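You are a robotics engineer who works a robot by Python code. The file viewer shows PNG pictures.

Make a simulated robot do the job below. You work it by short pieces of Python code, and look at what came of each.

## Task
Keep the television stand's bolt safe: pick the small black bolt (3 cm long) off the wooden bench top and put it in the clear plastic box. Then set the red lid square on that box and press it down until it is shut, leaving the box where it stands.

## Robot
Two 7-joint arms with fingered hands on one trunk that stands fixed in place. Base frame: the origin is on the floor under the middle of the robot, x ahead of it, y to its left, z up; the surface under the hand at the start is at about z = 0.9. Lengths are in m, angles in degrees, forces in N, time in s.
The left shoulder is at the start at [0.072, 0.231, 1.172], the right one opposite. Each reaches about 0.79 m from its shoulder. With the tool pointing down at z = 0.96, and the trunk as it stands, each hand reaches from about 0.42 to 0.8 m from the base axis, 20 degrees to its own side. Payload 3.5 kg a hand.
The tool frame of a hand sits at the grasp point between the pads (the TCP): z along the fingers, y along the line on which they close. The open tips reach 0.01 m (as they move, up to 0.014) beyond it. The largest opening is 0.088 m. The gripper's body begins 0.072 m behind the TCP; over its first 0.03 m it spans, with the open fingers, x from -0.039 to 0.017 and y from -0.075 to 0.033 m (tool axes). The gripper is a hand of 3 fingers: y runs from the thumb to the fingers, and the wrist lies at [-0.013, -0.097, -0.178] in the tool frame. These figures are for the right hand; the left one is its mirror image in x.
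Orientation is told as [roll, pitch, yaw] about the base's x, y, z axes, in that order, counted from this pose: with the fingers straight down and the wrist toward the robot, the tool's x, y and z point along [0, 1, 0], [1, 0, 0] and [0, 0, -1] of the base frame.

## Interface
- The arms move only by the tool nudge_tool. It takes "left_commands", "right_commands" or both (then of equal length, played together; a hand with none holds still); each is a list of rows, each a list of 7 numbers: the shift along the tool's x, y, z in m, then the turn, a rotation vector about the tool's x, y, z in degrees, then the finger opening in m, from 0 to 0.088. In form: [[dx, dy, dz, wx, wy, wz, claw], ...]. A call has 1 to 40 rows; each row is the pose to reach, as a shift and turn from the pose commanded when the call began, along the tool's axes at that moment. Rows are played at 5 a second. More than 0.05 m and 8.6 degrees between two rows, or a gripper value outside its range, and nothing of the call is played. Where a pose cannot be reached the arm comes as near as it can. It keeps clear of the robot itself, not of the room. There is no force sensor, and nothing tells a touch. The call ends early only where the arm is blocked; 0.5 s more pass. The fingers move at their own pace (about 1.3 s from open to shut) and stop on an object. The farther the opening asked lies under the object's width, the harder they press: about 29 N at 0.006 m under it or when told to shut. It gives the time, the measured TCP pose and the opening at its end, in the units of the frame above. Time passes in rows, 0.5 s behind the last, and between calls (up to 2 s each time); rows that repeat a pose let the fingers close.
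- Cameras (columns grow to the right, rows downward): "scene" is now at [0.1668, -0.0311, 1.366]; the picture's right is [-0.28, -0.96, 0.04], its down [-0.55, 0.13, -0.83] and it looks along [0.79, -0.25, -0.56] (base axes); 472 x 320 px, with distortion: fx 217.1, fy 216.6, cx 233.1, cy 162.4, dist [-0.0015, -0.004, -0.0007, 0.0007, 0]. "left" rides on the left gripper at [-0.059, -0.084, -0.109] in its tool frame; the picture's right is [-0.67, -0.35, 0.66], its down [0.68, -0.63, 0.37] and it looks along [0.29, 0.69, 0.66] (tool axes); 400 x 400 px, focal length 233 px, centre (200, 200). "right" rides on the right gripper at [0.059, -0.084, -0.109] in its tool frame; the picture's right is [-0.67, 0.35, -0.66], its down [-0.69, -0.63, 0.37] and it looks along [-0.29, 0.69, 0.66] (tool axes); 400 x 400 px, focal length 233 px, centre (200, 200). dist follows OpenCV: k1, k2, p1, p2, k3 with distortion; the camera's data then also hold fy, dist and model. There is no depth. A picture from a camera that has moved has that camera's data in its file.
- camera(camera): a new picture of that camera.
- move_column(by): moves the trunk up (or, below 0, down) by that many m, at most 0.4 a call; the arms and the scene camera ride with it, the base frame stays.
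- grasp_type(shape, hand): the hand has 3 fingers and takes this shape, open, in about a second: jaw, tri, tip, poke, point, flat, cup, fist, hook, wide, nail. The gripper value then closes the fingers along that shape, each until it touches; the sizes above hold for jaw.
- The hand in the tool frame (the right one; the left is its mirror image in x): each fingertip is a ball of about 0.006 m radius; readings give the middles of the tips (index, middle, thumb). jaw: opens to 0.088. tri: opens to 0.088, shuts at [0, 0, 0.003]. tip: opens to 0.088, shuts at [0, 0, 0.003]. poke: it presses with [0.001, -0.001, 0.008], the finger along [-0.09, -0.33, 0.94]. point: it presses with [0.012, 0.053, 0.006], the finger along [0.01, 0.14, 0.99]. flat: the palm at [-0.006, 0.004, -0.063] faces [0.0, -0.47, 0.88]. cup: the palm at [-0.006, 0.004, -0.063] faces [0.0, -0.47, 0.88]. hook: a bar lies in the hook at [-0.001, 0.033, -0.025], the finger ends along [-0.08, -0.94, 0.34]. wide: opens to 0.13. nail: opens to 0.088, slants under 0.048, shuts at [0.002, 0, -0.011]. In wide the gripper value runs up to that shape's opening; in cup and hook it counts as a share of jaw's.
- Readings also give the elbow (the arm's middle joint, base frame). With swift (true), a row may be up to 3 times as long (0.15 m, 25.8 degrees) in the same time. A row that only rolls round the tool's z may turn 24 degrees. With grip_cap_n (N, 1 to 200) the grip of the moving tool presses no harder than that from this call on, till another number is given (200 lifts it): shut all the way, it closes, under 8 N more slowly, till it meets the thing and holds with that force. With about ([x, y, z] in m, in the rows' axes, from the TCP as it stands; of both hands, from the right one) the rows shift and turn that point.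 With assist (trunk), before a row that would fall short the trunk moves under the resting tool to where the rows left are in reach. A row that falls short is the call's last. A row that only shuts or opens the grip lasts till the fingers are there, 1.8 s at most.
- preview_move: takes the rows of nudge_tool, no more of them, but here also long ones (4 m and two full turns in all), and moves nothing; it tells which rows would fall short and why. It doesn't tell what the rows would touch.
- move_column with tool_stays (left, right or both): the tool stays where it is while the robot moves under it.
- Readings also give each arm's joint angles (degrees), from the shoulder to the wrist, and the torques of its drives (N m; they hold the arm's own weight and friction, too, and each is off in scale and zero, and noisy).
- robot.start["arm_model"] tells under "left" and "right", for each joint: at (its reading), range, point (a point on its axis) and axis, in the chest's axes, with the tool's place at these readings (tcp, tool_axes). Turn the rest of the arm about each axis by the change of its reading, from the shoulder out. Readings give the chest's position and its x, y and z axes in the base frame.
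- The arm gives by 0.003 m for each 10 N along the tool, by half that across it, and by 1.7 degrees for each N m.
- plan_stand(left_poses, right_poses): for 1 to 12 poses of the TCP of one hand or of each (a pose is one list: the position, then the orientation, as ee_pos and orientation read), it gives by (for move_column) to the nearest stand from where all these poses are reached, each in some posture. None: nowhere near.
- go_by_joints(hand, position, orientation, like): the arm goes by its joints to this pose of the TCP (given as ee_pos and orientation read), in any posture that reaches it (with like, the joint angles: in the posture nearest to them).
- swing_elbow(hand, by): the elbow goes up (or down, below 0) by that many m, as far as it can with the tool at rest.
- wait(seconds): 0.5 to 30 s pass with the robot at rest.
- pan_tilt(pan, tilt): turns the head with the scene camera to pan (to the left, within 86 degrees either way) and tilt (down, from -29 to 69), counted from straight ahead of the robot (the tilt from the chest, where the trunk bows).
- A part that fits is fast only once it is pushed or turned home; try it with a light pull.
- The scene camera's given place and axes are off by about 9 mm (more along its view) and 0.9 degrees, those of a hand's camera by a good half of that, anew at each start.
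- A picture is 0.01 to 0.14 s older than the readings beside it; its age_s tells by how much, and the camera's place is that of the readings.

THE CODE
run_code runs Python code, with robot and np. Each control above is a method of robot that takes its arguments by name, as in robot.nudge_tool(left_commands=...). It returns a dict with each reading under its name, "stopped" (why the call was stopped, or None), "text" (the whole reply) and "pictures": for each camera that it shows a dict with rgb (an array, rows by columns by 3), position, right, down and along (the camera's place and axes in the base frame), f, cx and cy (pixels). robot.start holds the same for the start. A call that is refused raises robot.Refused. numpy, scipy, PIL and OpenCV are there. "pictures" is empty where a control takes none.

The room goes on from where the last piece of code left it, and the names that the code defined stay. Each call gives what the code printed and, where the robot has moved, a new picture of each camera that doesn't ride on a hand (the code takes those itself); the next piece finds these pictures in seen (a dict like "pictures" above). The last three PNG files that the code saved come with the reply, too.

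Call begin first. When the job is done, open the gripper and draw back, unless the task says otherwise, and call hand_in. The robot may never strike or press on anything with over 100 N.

Request:
begin()

```text
The code runs in /workdir/runs/start0.
time: 0.0
left_ee_pos: [0.4783, 0.0104, 1.181]
left_orientation: [0.1, 0.1, 0.0]
left_opening: 0.0877
left_shape: jaw
left_fingertips: [[-0.005, 0.0488, 0.0016], [0.0093, 0.0494, 0.0026], [-0.0004, -0.0491, 0.0008]]
left_joint angles: [128.3, 47.8, -81.1, 101.8, 119.9, -102.1, 114.5]
left_joint torques: [12.01, 2.23, 5.45, -2.48, -0.4, -0.04, 0.19]
left_elbow: [0.3115, 0.3038, 1.3433]
right_ee_pos: [0.4105, -0.3827, 1.2013]
right_orientation: [0.0, 0.1, 0.1]
right_opening: 0.0874
right_shape: jaw
right_fingertips: [[0.0049, 0.0485, 0.002], [-0.0099, 0.0495, 0.0029], [0.0006, -0.05, 0.0007]]
right_joint angles: [15.0, 106.5, 30.0, 111.0, 132.0, -102.1, 64.1]
right_joint torques: [5.48, 9.02, 5.85, -1.92, -0.06, 0.11, 0.11]
right_elbow: [0.0929, -0.5205, 1.2463]
trunk travel left (down, up): [-0.225, 0.23]
chest position: [0.0163, -0.0022, 1.1485]
chest axes: [[0.9898, 0.0006, -0.1423], [-0.0004, 1.0, 0.0013], [0.1423, -0.0013, 0.9898]]
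head pan, tilt: [-16.5, 26.2]
at 0 s; pictures: scene
```

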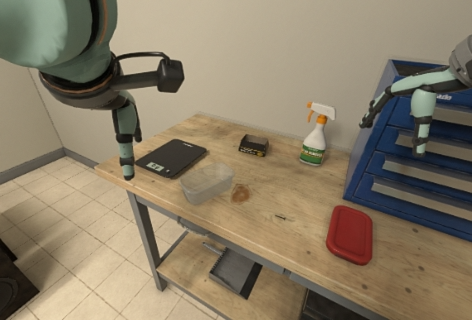

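```python
from PIL import Image
import cv2, json
print({k:(v if k!='pictures' and k!='text' else None) for k,v in robot.start.items()})
def save(p,name,s=3):
    im=Image.fromarray(p['rgb']); im=im.resize((im.width*s,im.height*s),Image.LANCZOS); im.save(name)
for c in ['scene','left','right']:
    r=robot.camera(camera=c)
    p=r['pictures'][c]
    print({k:v for k,v in p.items() if k!='rgb'})
    save(p,c+'.png',3 if c=='scene' else 2)
    globals()['p0_'+c]=p
```

```text
{'stopped': None, 'text': None, 'time': 0.0, 'left_ee_pos': [0.4783, 0.0104, 1.181], 'left_orientation': [0.1, 0.1, 0.0], 'left_opening': 0.0877, 'left_shape': 'jaw', 'left_fingertips': [[-0.005, 0.0488, 0.0016], [0.0093, 0.0494, 0.0026], [-0.0004, -0.0491, 0.0008]], 'left_joint angles': [128.3, 47.8, -81.1, 101.8, 119.9, -102.1, 114.5], 'left_joint torques': [12.01, 2.23, 5.45, -2.48, -0.4, -0.04, 0.19], 'left_elbow': [0.3115, 0.3038, 1.3433], 'right_ee_pos': [0.4105, -0.3827, 1.2013], 'right_orientation': [0.0, 0.1, 0.1], 'right_opening': 0.0874, 'right_shape': 'jaw', 'right_fingertips': [[0.0049, 0.0485, 0.002], [-0.0099, 0.0495, 0.0029], [0.0006, -0.05, 0.0007]], 'right_joint angles': [15.0, 106.5, 30.0, 111.0, 132.0, -102.1, 64.1], 'right_joint torques': [5.48, 9.02, 5.85, -1.92, -0.06, 0.11, 0.11], 'right_elbow': [0.0929, -0.5205, 1.2463], 'trunk travel left (down, up)': [-0.225, 0.23], 'chest position': [0.0163, -0.0022, 1.1485], 'chest axes': [[0.9898, 0.0006, -0.1423], [-0.0004, 1.0, 0.0013], [0.1423, -0.0013, 0.9898]], 'head pan, tilt': [-16.5, 26.2], 'pictures': None, 'arm_model': {'left': {'at': [128.32, 47.83, -81.11, 101.83, 119.92, -102.13, 114.51], 'range': [[-66.0, 170.0], [-23.0, 147.0], [-147.0, 147.0], [2.0, 144.0], [-164.0, 164.0], [-164.0, 164.0], [-172.0, 172.0]], 'point': [[0.0369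, 0.1745, 0.0007], [0.0525, 0.2324, 0.0314], [0.1133, 0.2623, 0.0912], [0.2638, 0.3047, 0.2354], [0.2988, 0.2181, 0.2575], [0.3288, 0.0261, 0.2625], [0.3678, 0.026, 0.2238]], 'axis': [[0.0006, -0.9557, -0.2942], [-0.6221, -0.2307, 0.7482], [-0.6733, -0.3301, -0.6616], [0.6764, 0.0865, -0.7315], [-0.1543, 0.9877, -0.0259], [-0.9099, 0.3588, -0.2085], [-0.7105, 0.0012, 0.7037]], 'slides': [False, False, False, False, False, False, False], 'tcp': [0.4502, 0.0131, 0.1005], 'tool_axes': [[-0.0001, 1.0, -0.0018], [0.9896, 0.0003, 0.1439], [0.1439, -0.0018, -0.9896]]}, 'right': {'at': [15.03, 106.5, 29.96, 111.04, 132.0, -102.08, 64.07], 'range': [[-66.0, 170.0], [-23.0, 147.0], [-147.0, 147.0], [2.0, 144.0], [-164.0, 164.0], [-164.0, 164.0], [-172.0, 172.0]], 'point': [[0.0368, -0.1715, 0.0011], [0.042, -0.2387, 0.0019], [0.0422, -0.3252, 0.0277], [0.063, -0.5214, 0.1075], [0.1306, -0.4962, 0.1708], [0.2584, -0.3923, 0.274], [0.2975, -0.3924, 0.2353]], 'axis': [[-0.0009, -0.9549, 0.2968], [-0.9652, -0.0768, -0.2501], [0.0022, -0.9583, 0.2857], [-0.7086, 0.2001, 0.6767], [0.6578, 0.5343, 0.5309], [0.9039, -0.3772, 0.2018], [0.7103, -0.0004, -0.7039]], 'slides': [False, False, False, False, False, False, False], 'tcp': [0.3799, -0.3798, 0.1119], 'tool_axes': [[-0.0013, 1.0, -0.0019], [0.9896, 0.0015, 0.1436], [0.1436, -0.0017, -0.9896]]}}}
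{'position': array([ 0.1668, -0.0311,  1.366 ]), 'right': array([-0.2811, -0.9589,  0.0392]), 'down': array([-0.5462,  0.1263, -0.828 ]), 'along': array([ 0.789 , -0.2542, -0.5593]), 'f': 217.1, 'cx': 233.1, 'cy': 162.4, 'fy': 216.6, 'dist': array([-0.0015, -0.004 , -0.0007,  0.0007,  0.    ]), 'model': 'radial', 'age_s': 0.047}
{'position': array([ 0.3931, -0.0494,  1.2904]), 'right': array([-0.3505, -0.6685, -0.6559]), 'down': array([-0.6287,  0.687 , -0.3644]), 'along': array([ 0.6942,  0.2847, -0.6611]), 'f': 233.0, 'cx': 200.0, 'cy': 200.0, 'age_s': 0.033}
{'position': array([ 0.3279, -0.3224,  1.3117]), 'right': array([ 0.3498, -0.67  ,  0.6549]), 'down': array([-0.6293, -0.6859, -0.3655]), 'along': array([ 0.694 , -0.2843, -0.6615]), 'f': 233.0, 'cx': 200.0, 'cy': 200.0, 'age_s': 0.029}
at 0 s; pictures: scene.png, left.png, right.png
```

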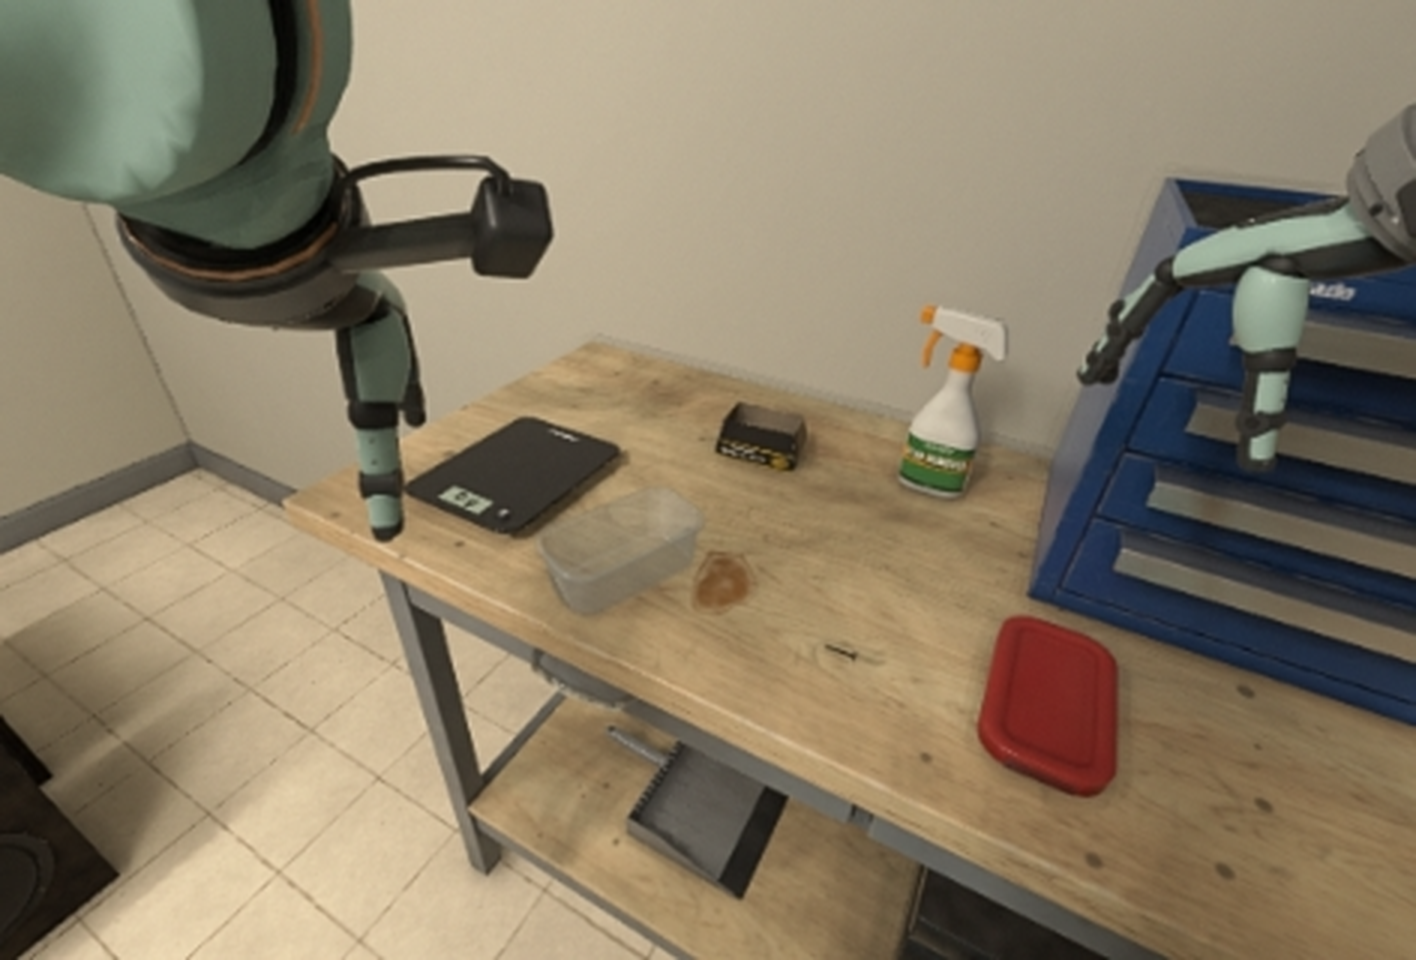

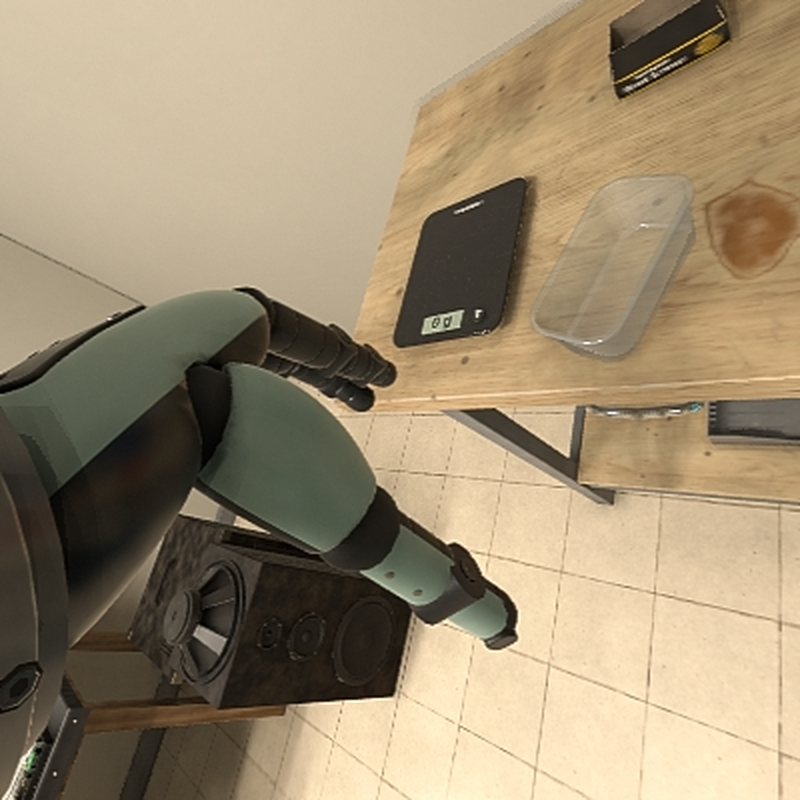

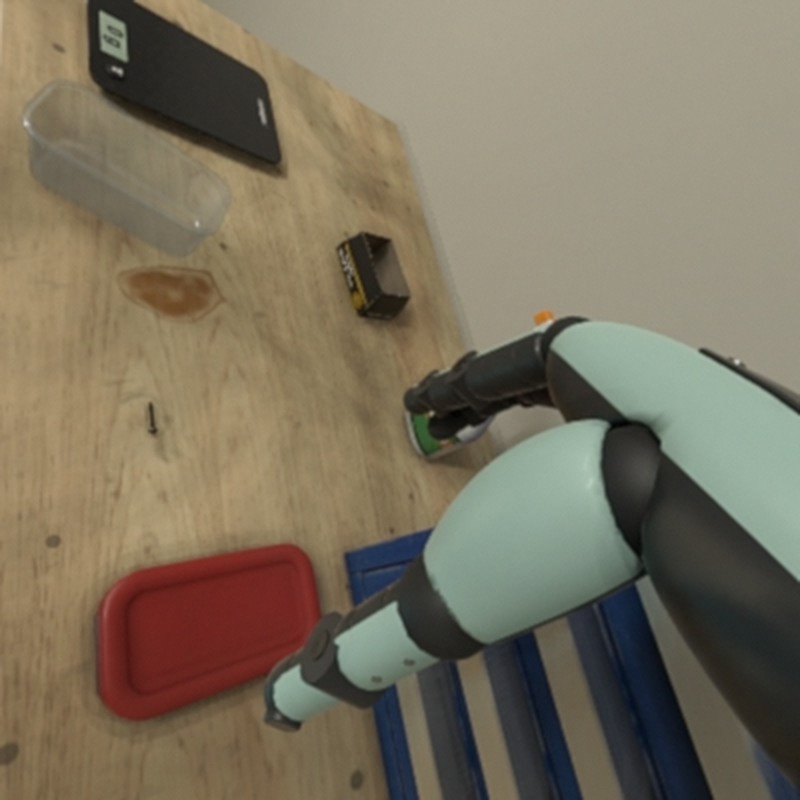

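```python
from scipy.spatial.transform import Rotation as Rot
def ray(p,u,v):
    fy=p.get('fy',p['f'])
    if 'dist' in p:
        K=np.array([[p['f'],0,p['cx']],[0,fy,p['cy']],[0,0,1]])
        x,y=cv2.undistortPoints(np.array([[[u,v]]],float),K,np.array(p['dist'],float))[0,0]
    else:
        x=(u-p['cx'])/p['f']; y=(v-p['cy'])/fy
    d=x*np.array(p['right'])+y*np.array(p['down'])+np.array(p['along'])
    return np.array(p['position']),d/np.linalg.norm(d)
def onz(p,u,v,z):
    o,d=ray(p,u,v); return o+d*(z-o[2])/d[2]
def proj(p,X):
    d=np.array(X)-p['position']
    z=d@p['along']
    return np.array([p['cx']+p['f']*(d@p['right'])/z, p['cy']+p.get('fy',p['f'])*(d@p['down'])/z])
def tri(obs):
    A=np.zeros((3,3));b=np.zeros(3)
    for p,u,v in obs:
        o,d=ray(p,u,v);M=np.eye(3)-np.outer(d,d);A+=M;b+=M@o
    X=np.linalg.solve(A,b)
    return X,[np.round(proj(p,X)-[u,v],1) for p,u,v in obs]
np.set_printoptions(precision=4,suppress=True)
S,L,R=p0_scene,p0_left,p0_right
print('bolt',tri([(S,841/3,652/3),(R,76,209)]))
print('stain',tri([(S,722/3,582/3),(R,172/2,292/2),(L,752/2,228/2)]))
print('knot',tri([(S,459/3,543/3),(R,58/2,48/2),(L,466/2,359/2)]))
print('knot2',tri([(S,926/3,758/3),(R,53/2,541/2)]))
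print('corner',tri([(S,592/3,342/3),(R,398/2,125/2),(L,420/2,107/2)]))
for z in [0.88,0.9]:
  print(z)
  for n,u,v in [('lid',1015,617),('lid',1115,650),('lid',1105,795),('lid',978,745),('box',585,612),('box',690,565),('edge',290,500),('edge',1000,860),('tool',1032,595),('tool',1410,725)]:
    print(n,onz(S,u/3,v/3,z))
```

```text
bolt (array([ 0.5315, -0.3018,  0.8891]), [array([1. , 1.2]), array([ 0.9, -2.2])])
stain (array([ 0.6458, -0.2252,  0.896 ]), [array([2.8, 0.7]), array([ 1.4, -3.1]), array([-2.4,  4. ])])
knot (array([0.7817, 0.036 , 0.8894]), [array([4.5, 1.2]), array([ 1.6, -2.4]), array([-3.9,  4. ])])
knot2 (array([ 0.412 , -0.3187,  0.889 ]), [array([1., 1.]), array([ 0.7, -2. ])])
corner (array([ 1.3701, -0.1996,  0.8772]), [array([2.2, 1.5]), array([ 0.5, -1.3]), array([-2.6,  1.1])])
0.88
lid [ 0.541  -0.5087  0.88  ]
lid [ 0.4761 -0.5778  0.88  ]
lid [ 0.3522 -0.446   0.88  ]
lid [ 0.4187 -0.3738  0.88  ]
box [ 0.6582 -0.0723  0.88  ]
box [ 0.7034 -0.1973  0.88  ]
edge [0.9398 0.2541 0.88  ]
edge [ 0.3315 -0.3295  0.88  ]
tool [ 0.5651 -0.5502  0.88  ]
tool [ 0.331  -0.7765  0.88  ]
0.9
lid [ 0.5256 -0.489   0.9   ]
lid [ 0.4634 -0.5553  0.9   ]
lid [ 0.3446 -0.4289  0.9   ]
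lid [ 0.4083 -0.3597  0.9   ]
box [ 0.638  -0.0706  0.9   ]
box [ 0.6813 -0.1905  0.9   ]
edge [0.9079 0.2424 0.9   ]
edge [ 0.3247 -0.3173  0.9   ]
tool [ 0.5487 -0.5289  0.9   ]
tool [ 0.3243 -0.7459  0.9   ]
at 0 s; pictures: none, as the robot has not moved
```

```python
def projN(p,X):
    d=X-np.array(p['position'])
    z=d@p['along']; x=(d@p['right'])/z; y=(d@p['down'])/z
    if 'dist' in p:
        k1,k2,p1,p2,k3=p['dist']; r2=x*x+y*y; rad=1+k1*r2+k2*r2*r2+k3*r2**3
        x,y=x*rad+2*p1*x*y+p2*(r2+2*x*x), y*rad+p1*(r2+2*y*y)+2*p2*x*y
    u=p['cx']+p['f']*x; v=p['cy']+p.get('fy',p['f'])*y
    u=np.where(z>0,u,-1e3)
    return u,v
def ortho(p,cx,cy,z,half=0.2,N=900,grid=0.05,name=None):
    # image up = +x, image left = +y
    s=2*half/N
    jj,ii=np.meshgrid(np.arange(N),np.arange(N))
    X=np.stack([cx+half-(ii+.5)*s, cy+half-(jj+.5)*s, np.full(ii.shape,z)],-1)
    u,v=projN(p,X)
    im=cv2.remap(p['rgb'],u.astype(np.float32),v.astype(np.float32),cv2.INTER_CUBIC)
    im=np.ascontiguousarray(im)
    if grid:
        ov=im.copy()
        for g in np.arange(np.ceil((cx-half)/grid)*grid,cx+half,grid):
            i=int(round((cx+half-g)/s-.5)); cv2.line(ov,(0,i),(N,i),(0,255,255),1); cv2.putText(im,'%.2f'%g,(2,i-2),0,0.45,(0,0,255),1); cv2.putText(ov,'%.2f'%g,(2,i-2),0,0.45,(0,0,255),1)
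        for g in np.arange(np.ceil((cy-half)/grid)*grid,cy+half,grid):
            j=int(round((cy+half-g)/s-.5)); cv2.line(ov,(j,0),(j,N),(0,255,255),1); cv2.putText(im,'%.2f'%g,(j+2,12),0,0.45,(0,0,255),1); cv2.putText(ov,'%.2f'%g,(j+2,12),0,0.45,(0,0,255),1)
        im=cv2.addWeighted(im,0.7,ov,0.3,0)
    if name: Image.fromarray(im).save(name)
    return im
ortho(S,0.6,-0.25,0.89,0.4,name='a.png');ortho(R,0.6,-0.25,0.89,0.4,name='b.png');ortho(L,0.6,-0.25,0.89,0.4,name='c.png');
```

```text
at 0 s; pictures: a.png, b.png, c.png
```

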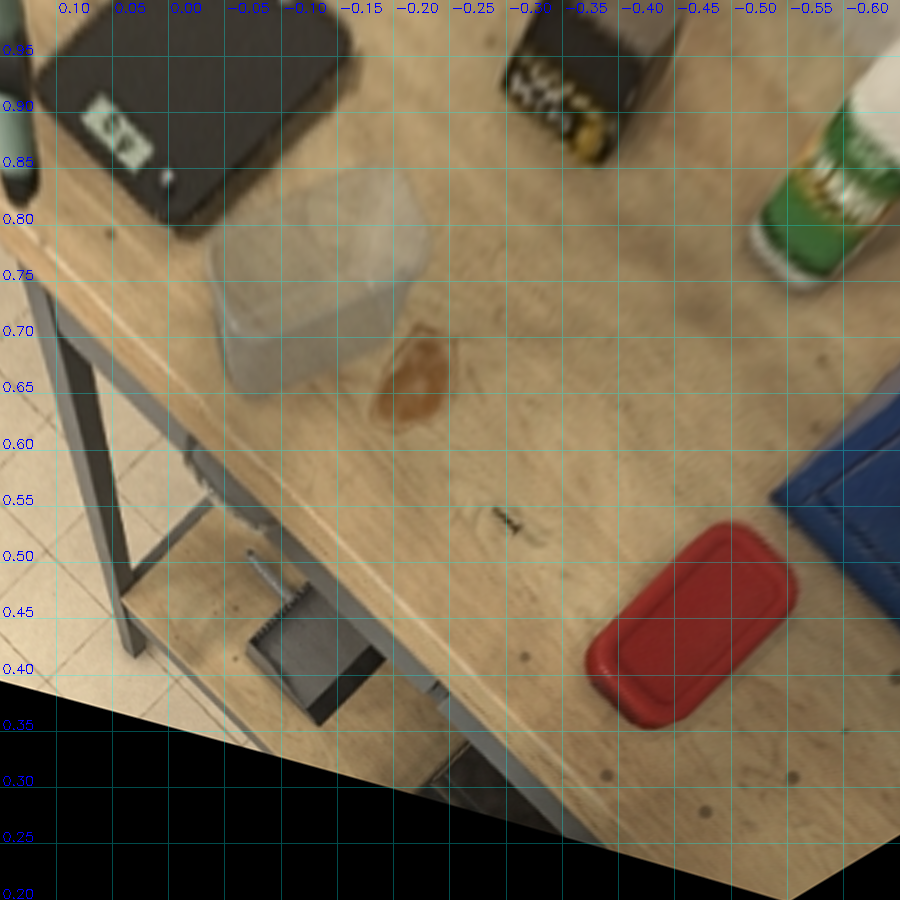

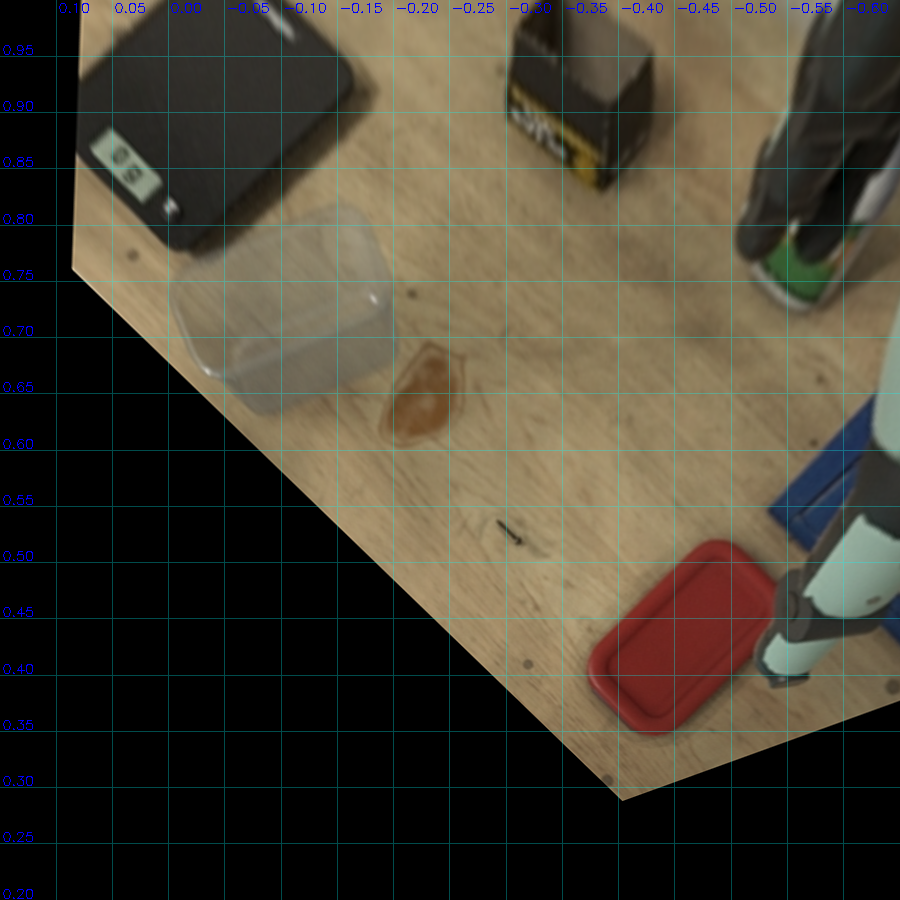

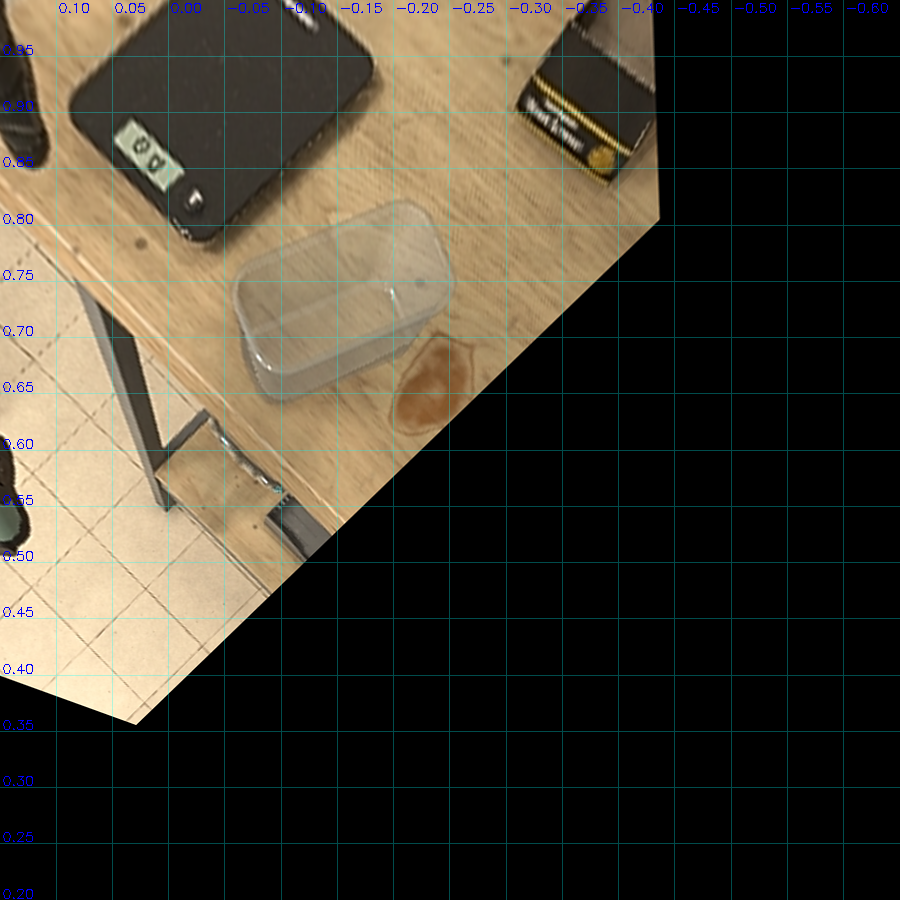

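```python
R0=np.array([[0,1,0],[1,0,0],[0,0,-1.]]).T
def Rof(o): return Rot.from_euler('xyz',o,degrees=True).as_matrix()@R0
def oof(Rm): return Rot.from_matrix(Rm@R0.T).as_euler('xyz',degrees=True)
last=dict(robot.start)
cmd={h:[np.array(last[h+'_ee_pos']),Rof(last[h+'_orientation'])] for h in ['left','right']}
claw={'left':0.088,'right':0.088}
def upd(r):
    global last
    for k,v in r.items():
        if k not in('pictures',): last[k]=v
    return r
def meas(h): return np.array(last[h+'_ee_pos']),Rof(last[h+'_orientation'])
def sync(h): cmd[h]=list(meas(h))
def rows_for(h,way,step=0.03,astep=7.0):
    # way: list of (pos,ori,claw[,step])
    p0,Rs=cmd[h]; rows=[]; pc,Rc=p0,Rs
    for w in way:
        p=np.array(w[0],float); Rm=Rof(w[1]) if np.ndim(w[1])==1 else w[1]; c=w[2]; st=w[3] if len(w)>3 else step
        rv=Rot.from_matrix(Rc.T@Rm).as_rotvec()
        n=int(max(1,np.ceil(np.linalg.norm(p-pc)/st-1e-6),np.ceil(np.degrees(np.linalg.norm(rv))/astep-1e-6)))
        for i in range(1,n+1):
            pi=pc+(p-pc)*i/n; Ri=Rc@Rot.from_rotvec(rv*i/n).as_matrix()
            rows.append([*(Rs.T@(pi-p0)),*np.degrees(Rot.from_matrix(Rs.T@Ri).as_rotvec()),c])
        pc,Rc=p,Rm
    return [[float(x) for x in r] for r in rows],pc,Rc
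def status(h): 
    print(h,'t',last['time'],'pos',last[h+'_ee_pos'],'ori',last[h+'_orientation'],'open',last[h+'_opening'],'elbow',last[h+'_elbow'],'stop',last.get('stopped'))
def path(h,way,step=0.03,astep=7.0,quiet=False,**kw):
    rows,pc,Rc=rows_for(h,way,step,astep)
    assert len(rows)<=40,len(rows)
    r=upd(robot.nudge_tool(**{h+'_commands':rows},**kw))
    claw[h]=way[-1][2]
    cmd[h]=[pc,Rc]
    if r['stopped']:
        print('STOPPED',r['stopped']); print(r['text']); sync(h)
    if not quiet: status(h)
    return r
def go(h,p,o,c=None,**kw):
    return path(h,[(p,o,claw[h] if c is None else c)],**kw)
def preview(h,way):
    rows,pc,Rc=rows_for(h,way,0.05,8.5)
    if len(rows)>40: rows,pc,Rc=rows_for(h,way,0.2,30)
    r=robot.preview_move(**{h+'_commands':rows}); print(r['text']); return r
shots=[]
def shot(c,name=None,s=2):
    r=upd(robot.camera(camera=c)); p=r['pictures'][c]
    p['cam']=c
    if c!='scene' and (c+'_ee_pos') in last:
        p['tp'],p['tR']=meas(c); p['tips']=np.array(last[c+'_fingertips'])
    shots.append(p)
    if name: save(p,name,s)
    return p
r=robot.camera(camera='right'); print(r['text'])
preview('right',[([0.45,-0.33,1.1],[0,0,0],0.088),([0.5,-0.3,1.05],[0,0,-45],0.088),([0.53,-0.303,0.9],[0,0,-45],0.088)])
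preview('right',[([0.45,-0.33,1.1],[0,0,0],0.088),([0.435,-0.46,1.0],[0,0,43],0.088),([0.435,-0.46,0.9],[0,0,43],0.088),([0.435,-0.46,1.0],[0,0,43],0.088),([0.7,-0.13,1.0],[0,0,25],0.088),([0.7,-0.13,0.95],[0,0,25],0.088)])
```

```text
taken
every row is in reach
right fingertips at the last pose, as now bent (base frame): [[0.567, -0.333, 0.9], [0.558, -0.344, 0.899], [0.493, -0.267, 0.901]]
every row is in reach
right fingertips at the last pose, as now bent (base frame): [[0.741, -0.104, 0.95], [0.748, -0.116, 0.949], [0.653, -0.15, 0.951]]
at 0 s; pictures: scene
```

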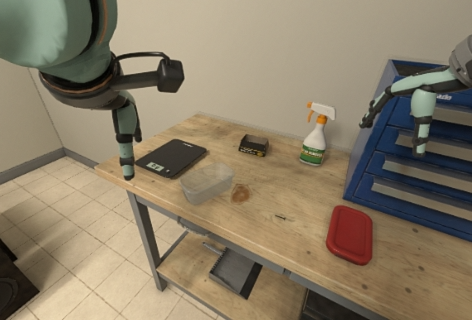

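```python
go('left',[0.50,0.16,1.16],[0,0,-30]); shot('left','l.png')
go('right',[0.43,-0.35,1.10],[0,0,0]); shot('right','a.png')
go('right',[0.48,-0.29,1.04],[0,0,-45]); shot('right','b.png')
```

```text
left t 2.3 pos [0.4982, 0.1604, 1.1607] ori [0.3, -0.1, -30.1] open 0.0877 elbow [0.2628, 0.4495, 1.2633] stop None
right t 4.4 pos [0.4299, -0.3502, 1.1023] ori [-0.1, 0.1, 0.1] open 0.0875 elbow [0.0945, -0.5219, 1.2423] stop None
right t 6.2 pos [0.4786, -0.2899, 1.0447] ori [0.0, 0.0, -44.9] open 0.0875 elbow [0.2003, -0.4017, 1.3479] stop None
at 6 s; pictures: scene, l.png, a.png, b.png
```

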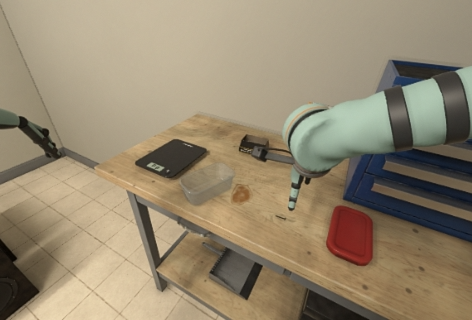

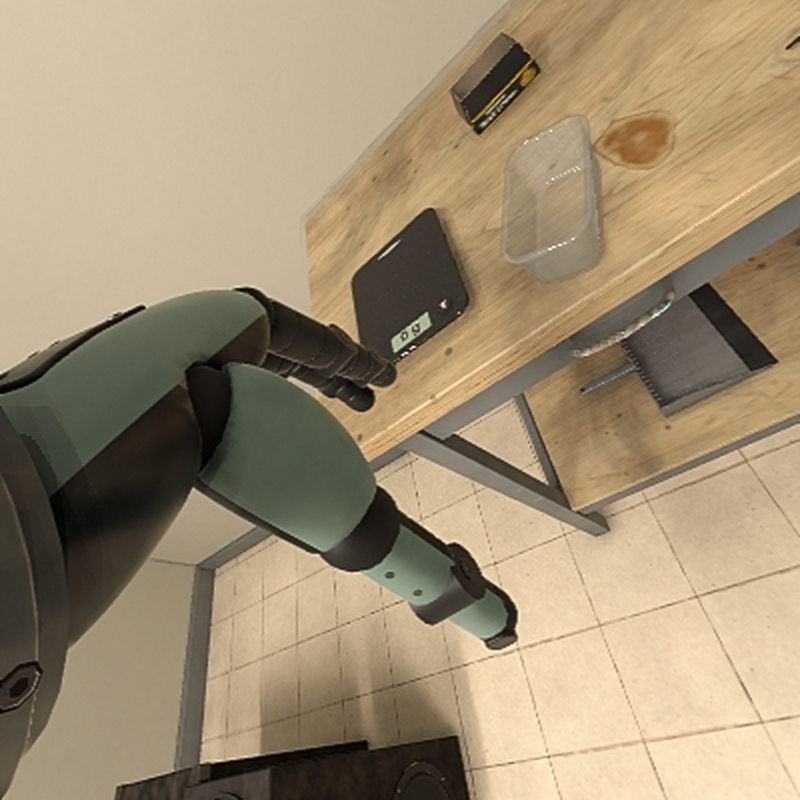

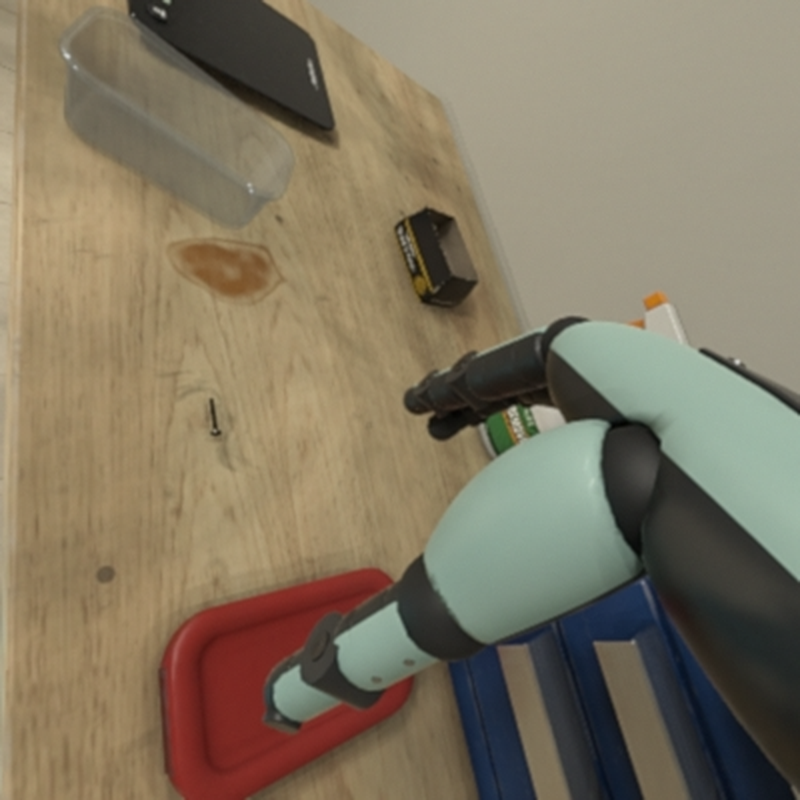

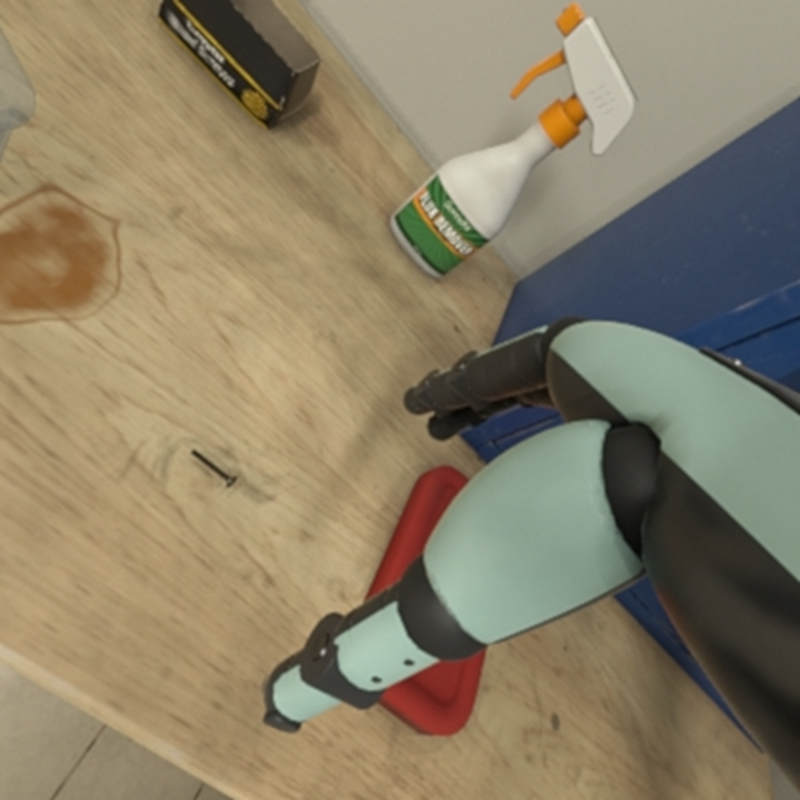

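```python
def wait(s=0.5): return upd(robot.wait(seconds=s))
def view(h,p,o,name=None):
    go(h,p,o,quiet=True); wait(0.6); status(h); return shot(h,name)
shots.clear()
for p,c in ((R,'right'),(L,'left')):
    p['cam']=c; p['tp']=np.array(robot.start[c+'_ee_pos']); p['tR']=Rof(robot.start[c+'_orientation']); shots.append(p)
wait(0.6); status('right'); shot('right'); shot('left')
view('right',[0.52,-0.30,0.99],[0,0,-45])
view('right',[0.50,-0.30,1.0],[0,0,-10])
view('right',[0.50,-0.32,1.02],[0,0,35],'a.png')
view('right',[0.62,-0.22,1.06],[0,0,25],'b.png')
view('right',[0.62,-0.18,1.08],[0,0,-10],'c.png')
```

```text
right t 6.8 pos [0.4774, -0.2917, 1.0443] ori [0.0, -0.1, -44.8] open 0.0875 elbow [0.2003, -0.4017, 1.3479] stop None
right t 8.4 pos [0.5173, -0.2988, 0.9917] ori [0.0, -0.1, -44.8] open 0.0875 elbow [0.2391, -0.4139, 1.2865] stop None
right t 10.3 pos [0.4986, -0.2973, 1.0024] ori [0.0, -0.1, -9.9] open 0.0875 elbow [0.1882, -0.4599, 1.2912] stop None
right t 12.7 pos [0.4992, -0.3184, 1.0229] ori [-0.1, -0.4, 34.9] open 0.0875 elbow [0.1633, -0.4837, 1.2809] stop None
right t 14.9 pos [0.5919, -0.2421, 1.0534] ori [0.0, -0.1, 27.3] open 0.0875 elbow [0.2472, -0.4184, 1.2715] stop None
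right t 16.3 pos [0.5875, -0.2306, 1.0594] ori [-0.2, -0.3, 16.7] open 0.0875 elbow [0.2517, -0.4187, 1.27] stop None
at 16 s; pictures: scene, a.png, b.png, c.png
```

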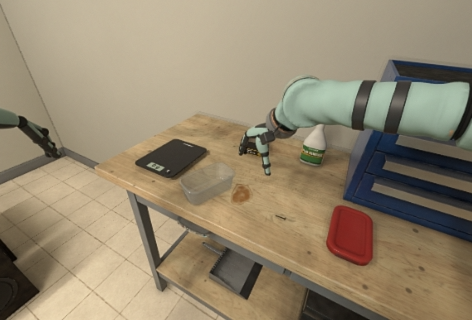

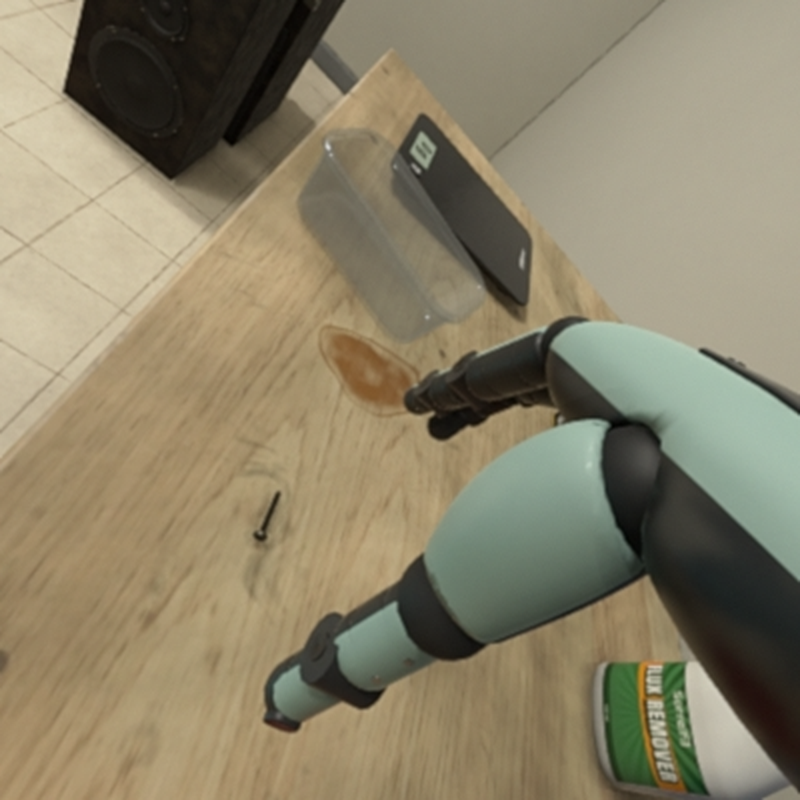

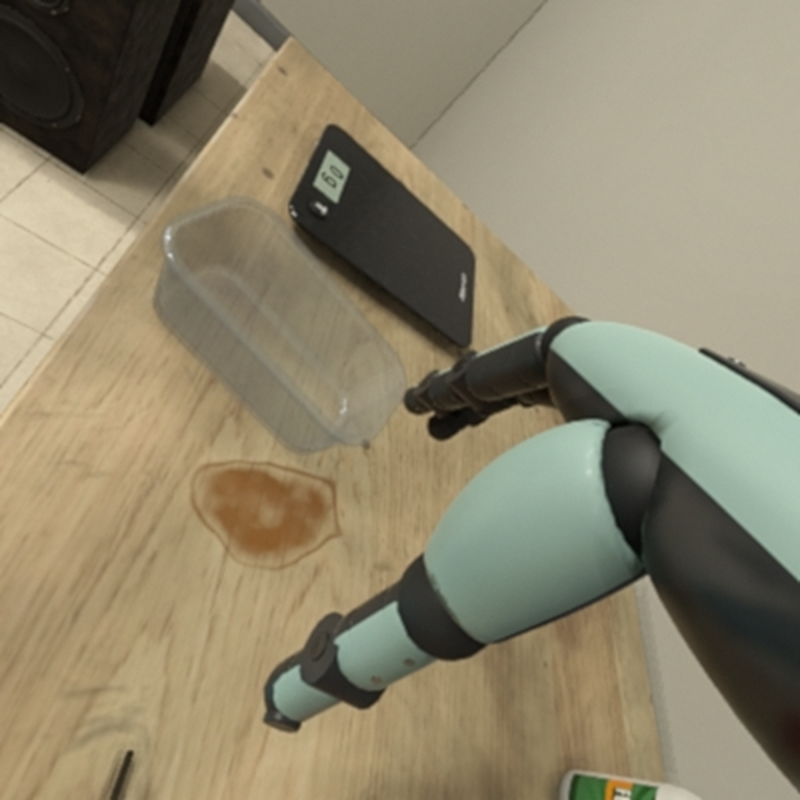

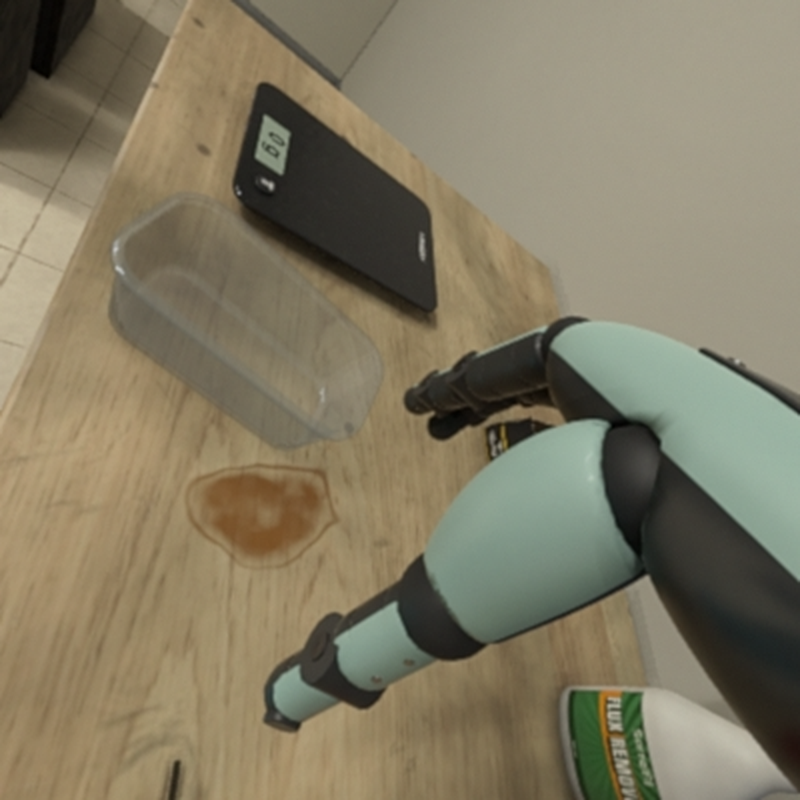

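```python
print(last['text'])
r=wait(0.5); print(r['text']); print(r.keys())
sync('right')
preview('right',[([0.62,-0.18,1.08],[0,0,-10],0.088)])
preview('right',[([0.62,-0.22,1.06],[0,0,25],0.088)])
preview('right',[([0.70,-0.13,1.0],[0,0,25],0.088)])
```

```text
taken
time: 16.8
left_ee_pos: [0.4986, 0.1615, 1.1603]
left_orientation: [0.2, -0.1, -30.1]
left_opening: 0.0877
left_shape: jaw
left_fingertips: [[-0.005, 0.0488, 0.0016], [0.0093, 0.0494, 0.0026], [-0.0004, -0.0491, 0.0008]]
left_joint angles: [103.2, 75.7, -63.2, 109.8, 119.1, -85.1, 56.8]
left_joint torques: [11.01, 1.44, 6.24, -1.67, -0.15, 0.24, 0.18]
left_elbow: [0.262, 0.4501, 1.2634]
right_ee_pos: [0.5874, -0.2305, 1.0594]
right_orientation: [-0.2, -0.3, 16.7]
right_opening: 0.0875
right_shape: jaw
right_fingertips: [[0.0049, 0.0485, 0.002], [-0.0099, 0.0495, 0.0029], [0.0006, -0.05, 0.0007]]
right_joint angles: [-65.7, 146.3, 77.9, 86.7, 111.9, -54.5, 41.6]
right_joint torques: [11.45, -3.81, 6.7, -2.16, 0.01, 0.17, 0.09]
right_elbow: [0.2517, -0.4187, 1.27]
trunk travel left (down, up): [-0.225, 0.23]
chest position: [0.0155, 0.0001, 1.1481]
chest axes: [[0.9898, 0.0, -0.1428], [0.0, 1.0, 0.0], [0.1428, 0.0, 0.9898]]
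head pan, tilt: [-16.5, 26.2]
dict_keys(['stopped', 'text', 'time', 'left_ee_pos', 'left_orientation', 'left_opening', 'left_shape', 'left_fingertips', 'left_joint angles', 'left_joint torques', 'left_elbow', 'right_ee_pos', 'right_orientation', 'right_opening', 'right_shape', 'right_fingertips', 'right_joint angles', 'right_joint torques', 'right_elbow', 'trunk travel left (down, up)', 'chest position', 'chest axes', 'head pan, tilt', 'pictures'])
right hand would fall short: row 1, 2, 3, 4 (row 1: joint 1, 2 at its end (1 is at the shoulder); short by 0.016 m and 6.0 degrees; another posture of the arm reaches the last pose; with assist the robot looks for a place from which the rows are in reach)
right fingertips at the last pose, as now bent (base frame): [[0.671, -0.184, 1.079], [0.67, -0.198, 1.078], [0.573, -0.171, 1.08]]
right hand would fall short: row 1 (row 1: joint 1, 2 at its end (1 is at the shoulder); short by 0.034 m and 8.0 degrees; another posture of the arm reaches the last pose; with assist the robot looks for a place from which the rows are in reach)
right fingertips at the last pose, as now bent (base frame): [[0.664, -0.195, 1.059], [0.671, -0.207, 1.058], [0.577, -0.241, 1.06]]
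right hand would fall short: row 1, 2, 3, 4 (row 1: joint 1, 2 at its end (1 is at the shoulder); short by 0.04 m and 2.0 degrees; another posture of the arm reaches the last pose; with assist the robot looks for a place from which the rows are in reach)
right fingertips at the last pose, as now bent (base frame): [[0.744, -0.105, 0.999], [0.751, -0.117, 0.998], [0.657, -0.151, 1.0]]
at 17 s; pictures: scene
```

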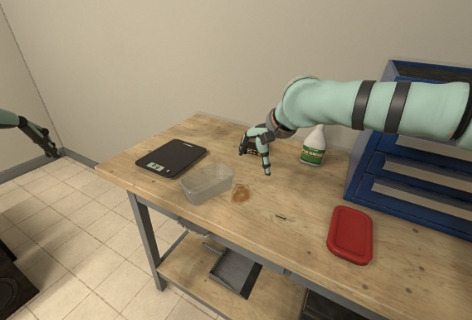

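```python
from scipy.optimize import least_squares
AM=robot.start['arm_model']
def fk(h,q,pts=False):
    m=AM[h]; T=np.eye(4); P=[]
    for i in range(7):
        a=np.array(m['axis'][i]);a/=np.linalg.norm(a); p=np.array(m['point'][i])
        P.append((T@np.r_[p,1])[:3])
        Rm=Rot.from_rotvec(a*np.radians(q[i]-m['at'][i])).as_matrix()
        Ti=np.eye(4);Ti[:3,:3]=Rm;Ti[:3,3]=p-Rm@p
        T=T@Ti
    C=np.array(last['chest axes']).T; c=np.array(last['chest position'])
    pos=c+C@(T@np.r_[m['tcp'],1])[:3]; Rm=C@T[:3,:3]@np.array(m['tool_axes']).T
    if pts: return pos,Rm,[c+C@x for x in P]
    return pos,Rm
p_,R_,P_=fk('right',last['right_joint angles'],True); print(p_,oof(R_),P_[3])
def ik(h,pos,o,q0,w=0.002,fix=None):
    rg=np.array(AM[h]['range']); Rt=Rof(o); q0=np.clip(q0,rg[:,0]+1,rg[:,1]-1)
    def f(q):
        p,Rm=fk(h,q)
        e=np.r_[(p-pos)*1000,np.degrees(Rot.from_matrix(Rm@Rt.T).as_rotvec())*3,(q-q0)*w]
        if fix: e=np.r_[e,(q[fix[0]]-fix[1])]
        return e
    s=least_squares(f,q0,bounds=(rg[:,0],rg[:,1]))
    return s.x,np.linalg.norm(s.fun[:6])
np.set_printoptions(linewidth=200)
for nm,pos,o in [('bolt',[0.53,-0.303,0.9],[0,0,-45]),('lid',[0.435,-0.46,0.9],[0,0,43]),('box',[0.70,-0.13,0.96],[0,0,25]),('now',[0.5874,-0.2305,1.0594],[0,0,17])]:
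    print(nm)
    q=np.array([15,106.5,30,111,132,-102,64.])
    for j3 in [60,30,0,-20,-40,-60,-80]:
        q,e=ik('right',np.array(pos),o,q,fix=(2,j3))
        print(np.round(q),round(e,2),fk('right',q,True)[2][3])
```

```text
[ 0.5846 -0.2305  1.0615] [-0.297  -0.4021 16.7403] [ 0.2493 -0.4173  1.2708]
bolt
[  55.  -23.   46.  107.  -17. -104.   36.] 8.61 [ 0.2534 -0.1029  0.9502]
[  44.  -15.   30.  108.   -5. -114.   51.] 0.0 [ 0.2371 -0.1447  0.9153]
[  36.   18.    0.  107.   45. -142.  101.] 0.0 [ 0.2324 -0.3068  0.9042]
[  40.   41.  -20.  108.   70. -141.  126.] 0.0 [ 0.242  -0.4042  0.9663]
[  50.   57.  -40.  108.   78. -126.  135.] 0.0 [ 0.2552 -0.4494  1.0425]
[  63.   66.  -60.  109.   81. -113.  138.] 0.0 [ 0.2672 -0.4613  1.1061]
[  78.   70.  -80.  109.   81. -101.  140.] 0.0 [ 0.2779 -0.4571  1.158 ]
lid
[  31.   26.   48.   97.  120. -164.   14.] 4.77 [ 0.1976 -0.3734  0.9109]
[  17.   44.   30.   95.  112. -123.   -4.] 0.0 [ 0.1329 -0.4521  0.9433]
[  4.  82.   0.  95. 125. -69. -26.] 0.0 [ 0.0861 -0.5361  1.0982]
[ 11.  96. -20.  95. 139. -52. -39.] 0.0 [ 0.0988 -0.5374  1.1646]
[ 25. 101. -40.  96. 146. -46. -47.] 0.0 [ 0.1091 -0.5331  1.192 ]
[ 42. 103. -60.  97. 151. -44. -52.] 0.0 [ 0.1158 -0.5297  1.2062]
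[ 60. 104. -80.  97. 154. -42. -55.] 0.0 [ 0.121 -0.527  1.216]
box
[-66. 147.  64.  95.  74. -16.  55.] 141.73 [ 0.2521 -0.4183  1.2636]
[-66. 147.  63.  95.  72. -14.  57.] 141.85 [ 0.2521 -0.4185  1.2632]
[-66. 147.  62.  95.  69. -12.  60.] 142.16 [ 0.2521 -0.4188  1.2628]
[-66. 147.  61.  95.  66. -11.  62.] 142.48 [ 0.252  -0.419   1.2625]
[-66. 147.  60.  95.  63. -10.  65.] 142.88 [ 0.252  -0.4192  1.2623]
[-66. 147.  60.  95.  59.  -9.  68.] 143.38 [ 0.252  -0.4193  1.262 ]
[-66. 147.  59.  95.  54.  -8.  73.] 143.96 [ 0.2519 -0.4195  1.2618]
now
[-57. 147.  64.  88. 117. -45.  37.] 6.4 [ 0.2429 -0.4097  1.2924]
[-47. 147.  50.  92. 120. -35.  33.] 18.6 [ 0.2296 -0.4059  1.3148]
[-41. 147.  41.  96. 123. -27.  28.] 29.71 [ 0.2189 -0.4043  1.3282]
[-38. 147.  37.  98. 125. -23.  25.] 36.53 [ 0.2127 -0.4038  1.3348]
[-35. 147.  33.  99. 128. -19.  21.] 43.0 [ 0.2071 -0.4034  1.3403]
[-33. 147.  29. 101. 132. -16.  17.] 49.18 [ 0.2019 -0.4032  1.3449]
[-30. 147.  26. 102. 137. -13.  11.] 55.15 [ 0.197  -0.4032  1.349 ]
at 17 s; pictures: none, as the robot has not moved
```

```python
for nm,pos,o in [('box',[0.70,-0.13,0.96],[0,0,25]),('boxhi',[0.70,-0.13,1.04],[0,0,25]),('box-45',[0.70,-0.13,0.94],[0,0,-45]),('box0',[0.70,-0.13,0.94],[0,0,0]),('mid',[0.52,-0.28,1.1],[0,0,10]),('now',[0.5874,-0.2305,1.0594],[0,0,17])]:
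    print(nm)
    q=np.array([90,70,-70,70,100,-60,60.])
    for j1 in [130,110,90,75,60]:
        q,e=ik('right',np.array(pos),o,q,fix=(0,j1))
        print(np.round(q),round(e,2),fk('right',q,True)[2][3])
print(robot.plan_stand(right_poses=[[0.70,-0.13,0.96,0,0,25],[0.435,-0.46,0.9,0,0,43],[0.53,-0.303,0.9,0,0,-45]])['text'])
```

```text
box
[ 118.   32. -141.   58.  164.  -26.   -4.] 4.87 [ 0.3613 -0.252   1.2596]
[ 110.   37. -121.   56.  139.  -35.   11.] 0.0 [ 0.365  -0.2822  1.2321]
[ 90.  40. -74.  56. 100. -59.  27.] 0.0 [ 0.3647 -0.3181  1.1539]
[ 75.  29. -32.  55.  75. -82.  26.] 0.0 [ 0.3593 -0.2926  1.0764]
[ 70.  13.   0.  57.  52. -95.  18.] 3.63 [ 0.3498 -0.2389  1.0332]
boxhi
[ 123.   35. -137.   56.  164.  -38.    1.] 2.74 [ 0.3478 -0.2593  1.293 ]
[ 110.   42. -103.   55.  128.  -52.   20.] 0.0 [ 0.3575 -0.3018  1.2454]
[ 90.  38. -54.  54.  96. -78.  30.] 0.0 [ 0.3668 -0.3108  1.1609]
[  79.   16.   -0.   55.   59. -104.   24.] 1.45 [ 0.3671 -0.2383  1.0835]
[  77.   16.    0.   58.   59. -104.   25.] 6.3 [ 0.3644 -0.2412  1.0738]
box-45
[ 116.   14. -147.   44.  139.  -63.  107.] 5.36 [ 0.3643 -0.1662  1.2228]
[ 110.   17. -130.   38.  126.  -74.  110.] 0.0 [ 0.3709 -0.1825  1.2   ]
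[  90.   19.  -64.   39.   73. -102.  115.] 0.0 [ 0.3745 -0.2155  1.1256]
[  78.    2.   -0.   40.   13. -108.   96.] 2.03 [ 0.3534 -0.1659  1.064 ]
[  75.    1.    0.   46.   13. -109.   95.] 7.69 [ 0.3486 -0.1692  1.0486]
box0
[ 120.   25. -147.   60.  134.  -26.   53.] 2.37 [ 0.3616 -0.217   1.2601]
[ 110.   34. -121.   59.  107.  -42.   66.] 0.0 [ 0.3682 -0.2662  1.2283]
[ 90.  37. -77.  60.  82. -67.  68.] 0.0 [ 0.368  -0.3052  1.148 ]
[ 75.  28. -40.  59.  63. -85.  62.] 0.0 [ 0.359  -0.2874  1.072 ]
[ 67.   8.   0.  60.  32. -96.  44.] 2.62 [ 0.3402 -0.2147  1.0148]
mid
[ 130.   88. -114.  111.  108.  -60.   56.] 0.0 [ 0.192  -0.4727  1.3057]
[110.  90. -89. 112. 107. -69.  59.] 0.0 [ 0.1996 -0.4853  1.2717]
[ 90.  88. -64. 111. 107. -79.  62.] 0.0 [ 0.2095 -0.4927  1.2361]
[ 75.  83. -43. 111. 107. -90.  64.] 0.0 [ 0.2216 -0.4944  1.1989]
[  60.   68.  -17.  110.  107. -113.   70.] 0.0 [ 0.252  -0.4761  1.1221]
now
[ 130.   69. -126.   97.  114.  -40.   41.] 0.0 [ 0.2617 -0.4073  1.3265]
[110.  74. -96.  97. 106. -57.  48.] 0.0 [ 0.2678 -0.4394  1.2694]
[ 90.  73. -68.  97. 102. -73.  52.] 0.0 [ 0.2766 -0.4519  1.2116]
[ 75.  66. -45.  96.  98. -88.  55.] 0.0 [ 0.2876 -0.4477  1.1542]
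[  60.   32.   -0.   95.   88. -134.   57.] 0.04 [ 0.3218 -0.3453  1.023 ]
by: -0.2
at 17 s; pictures: scene
```

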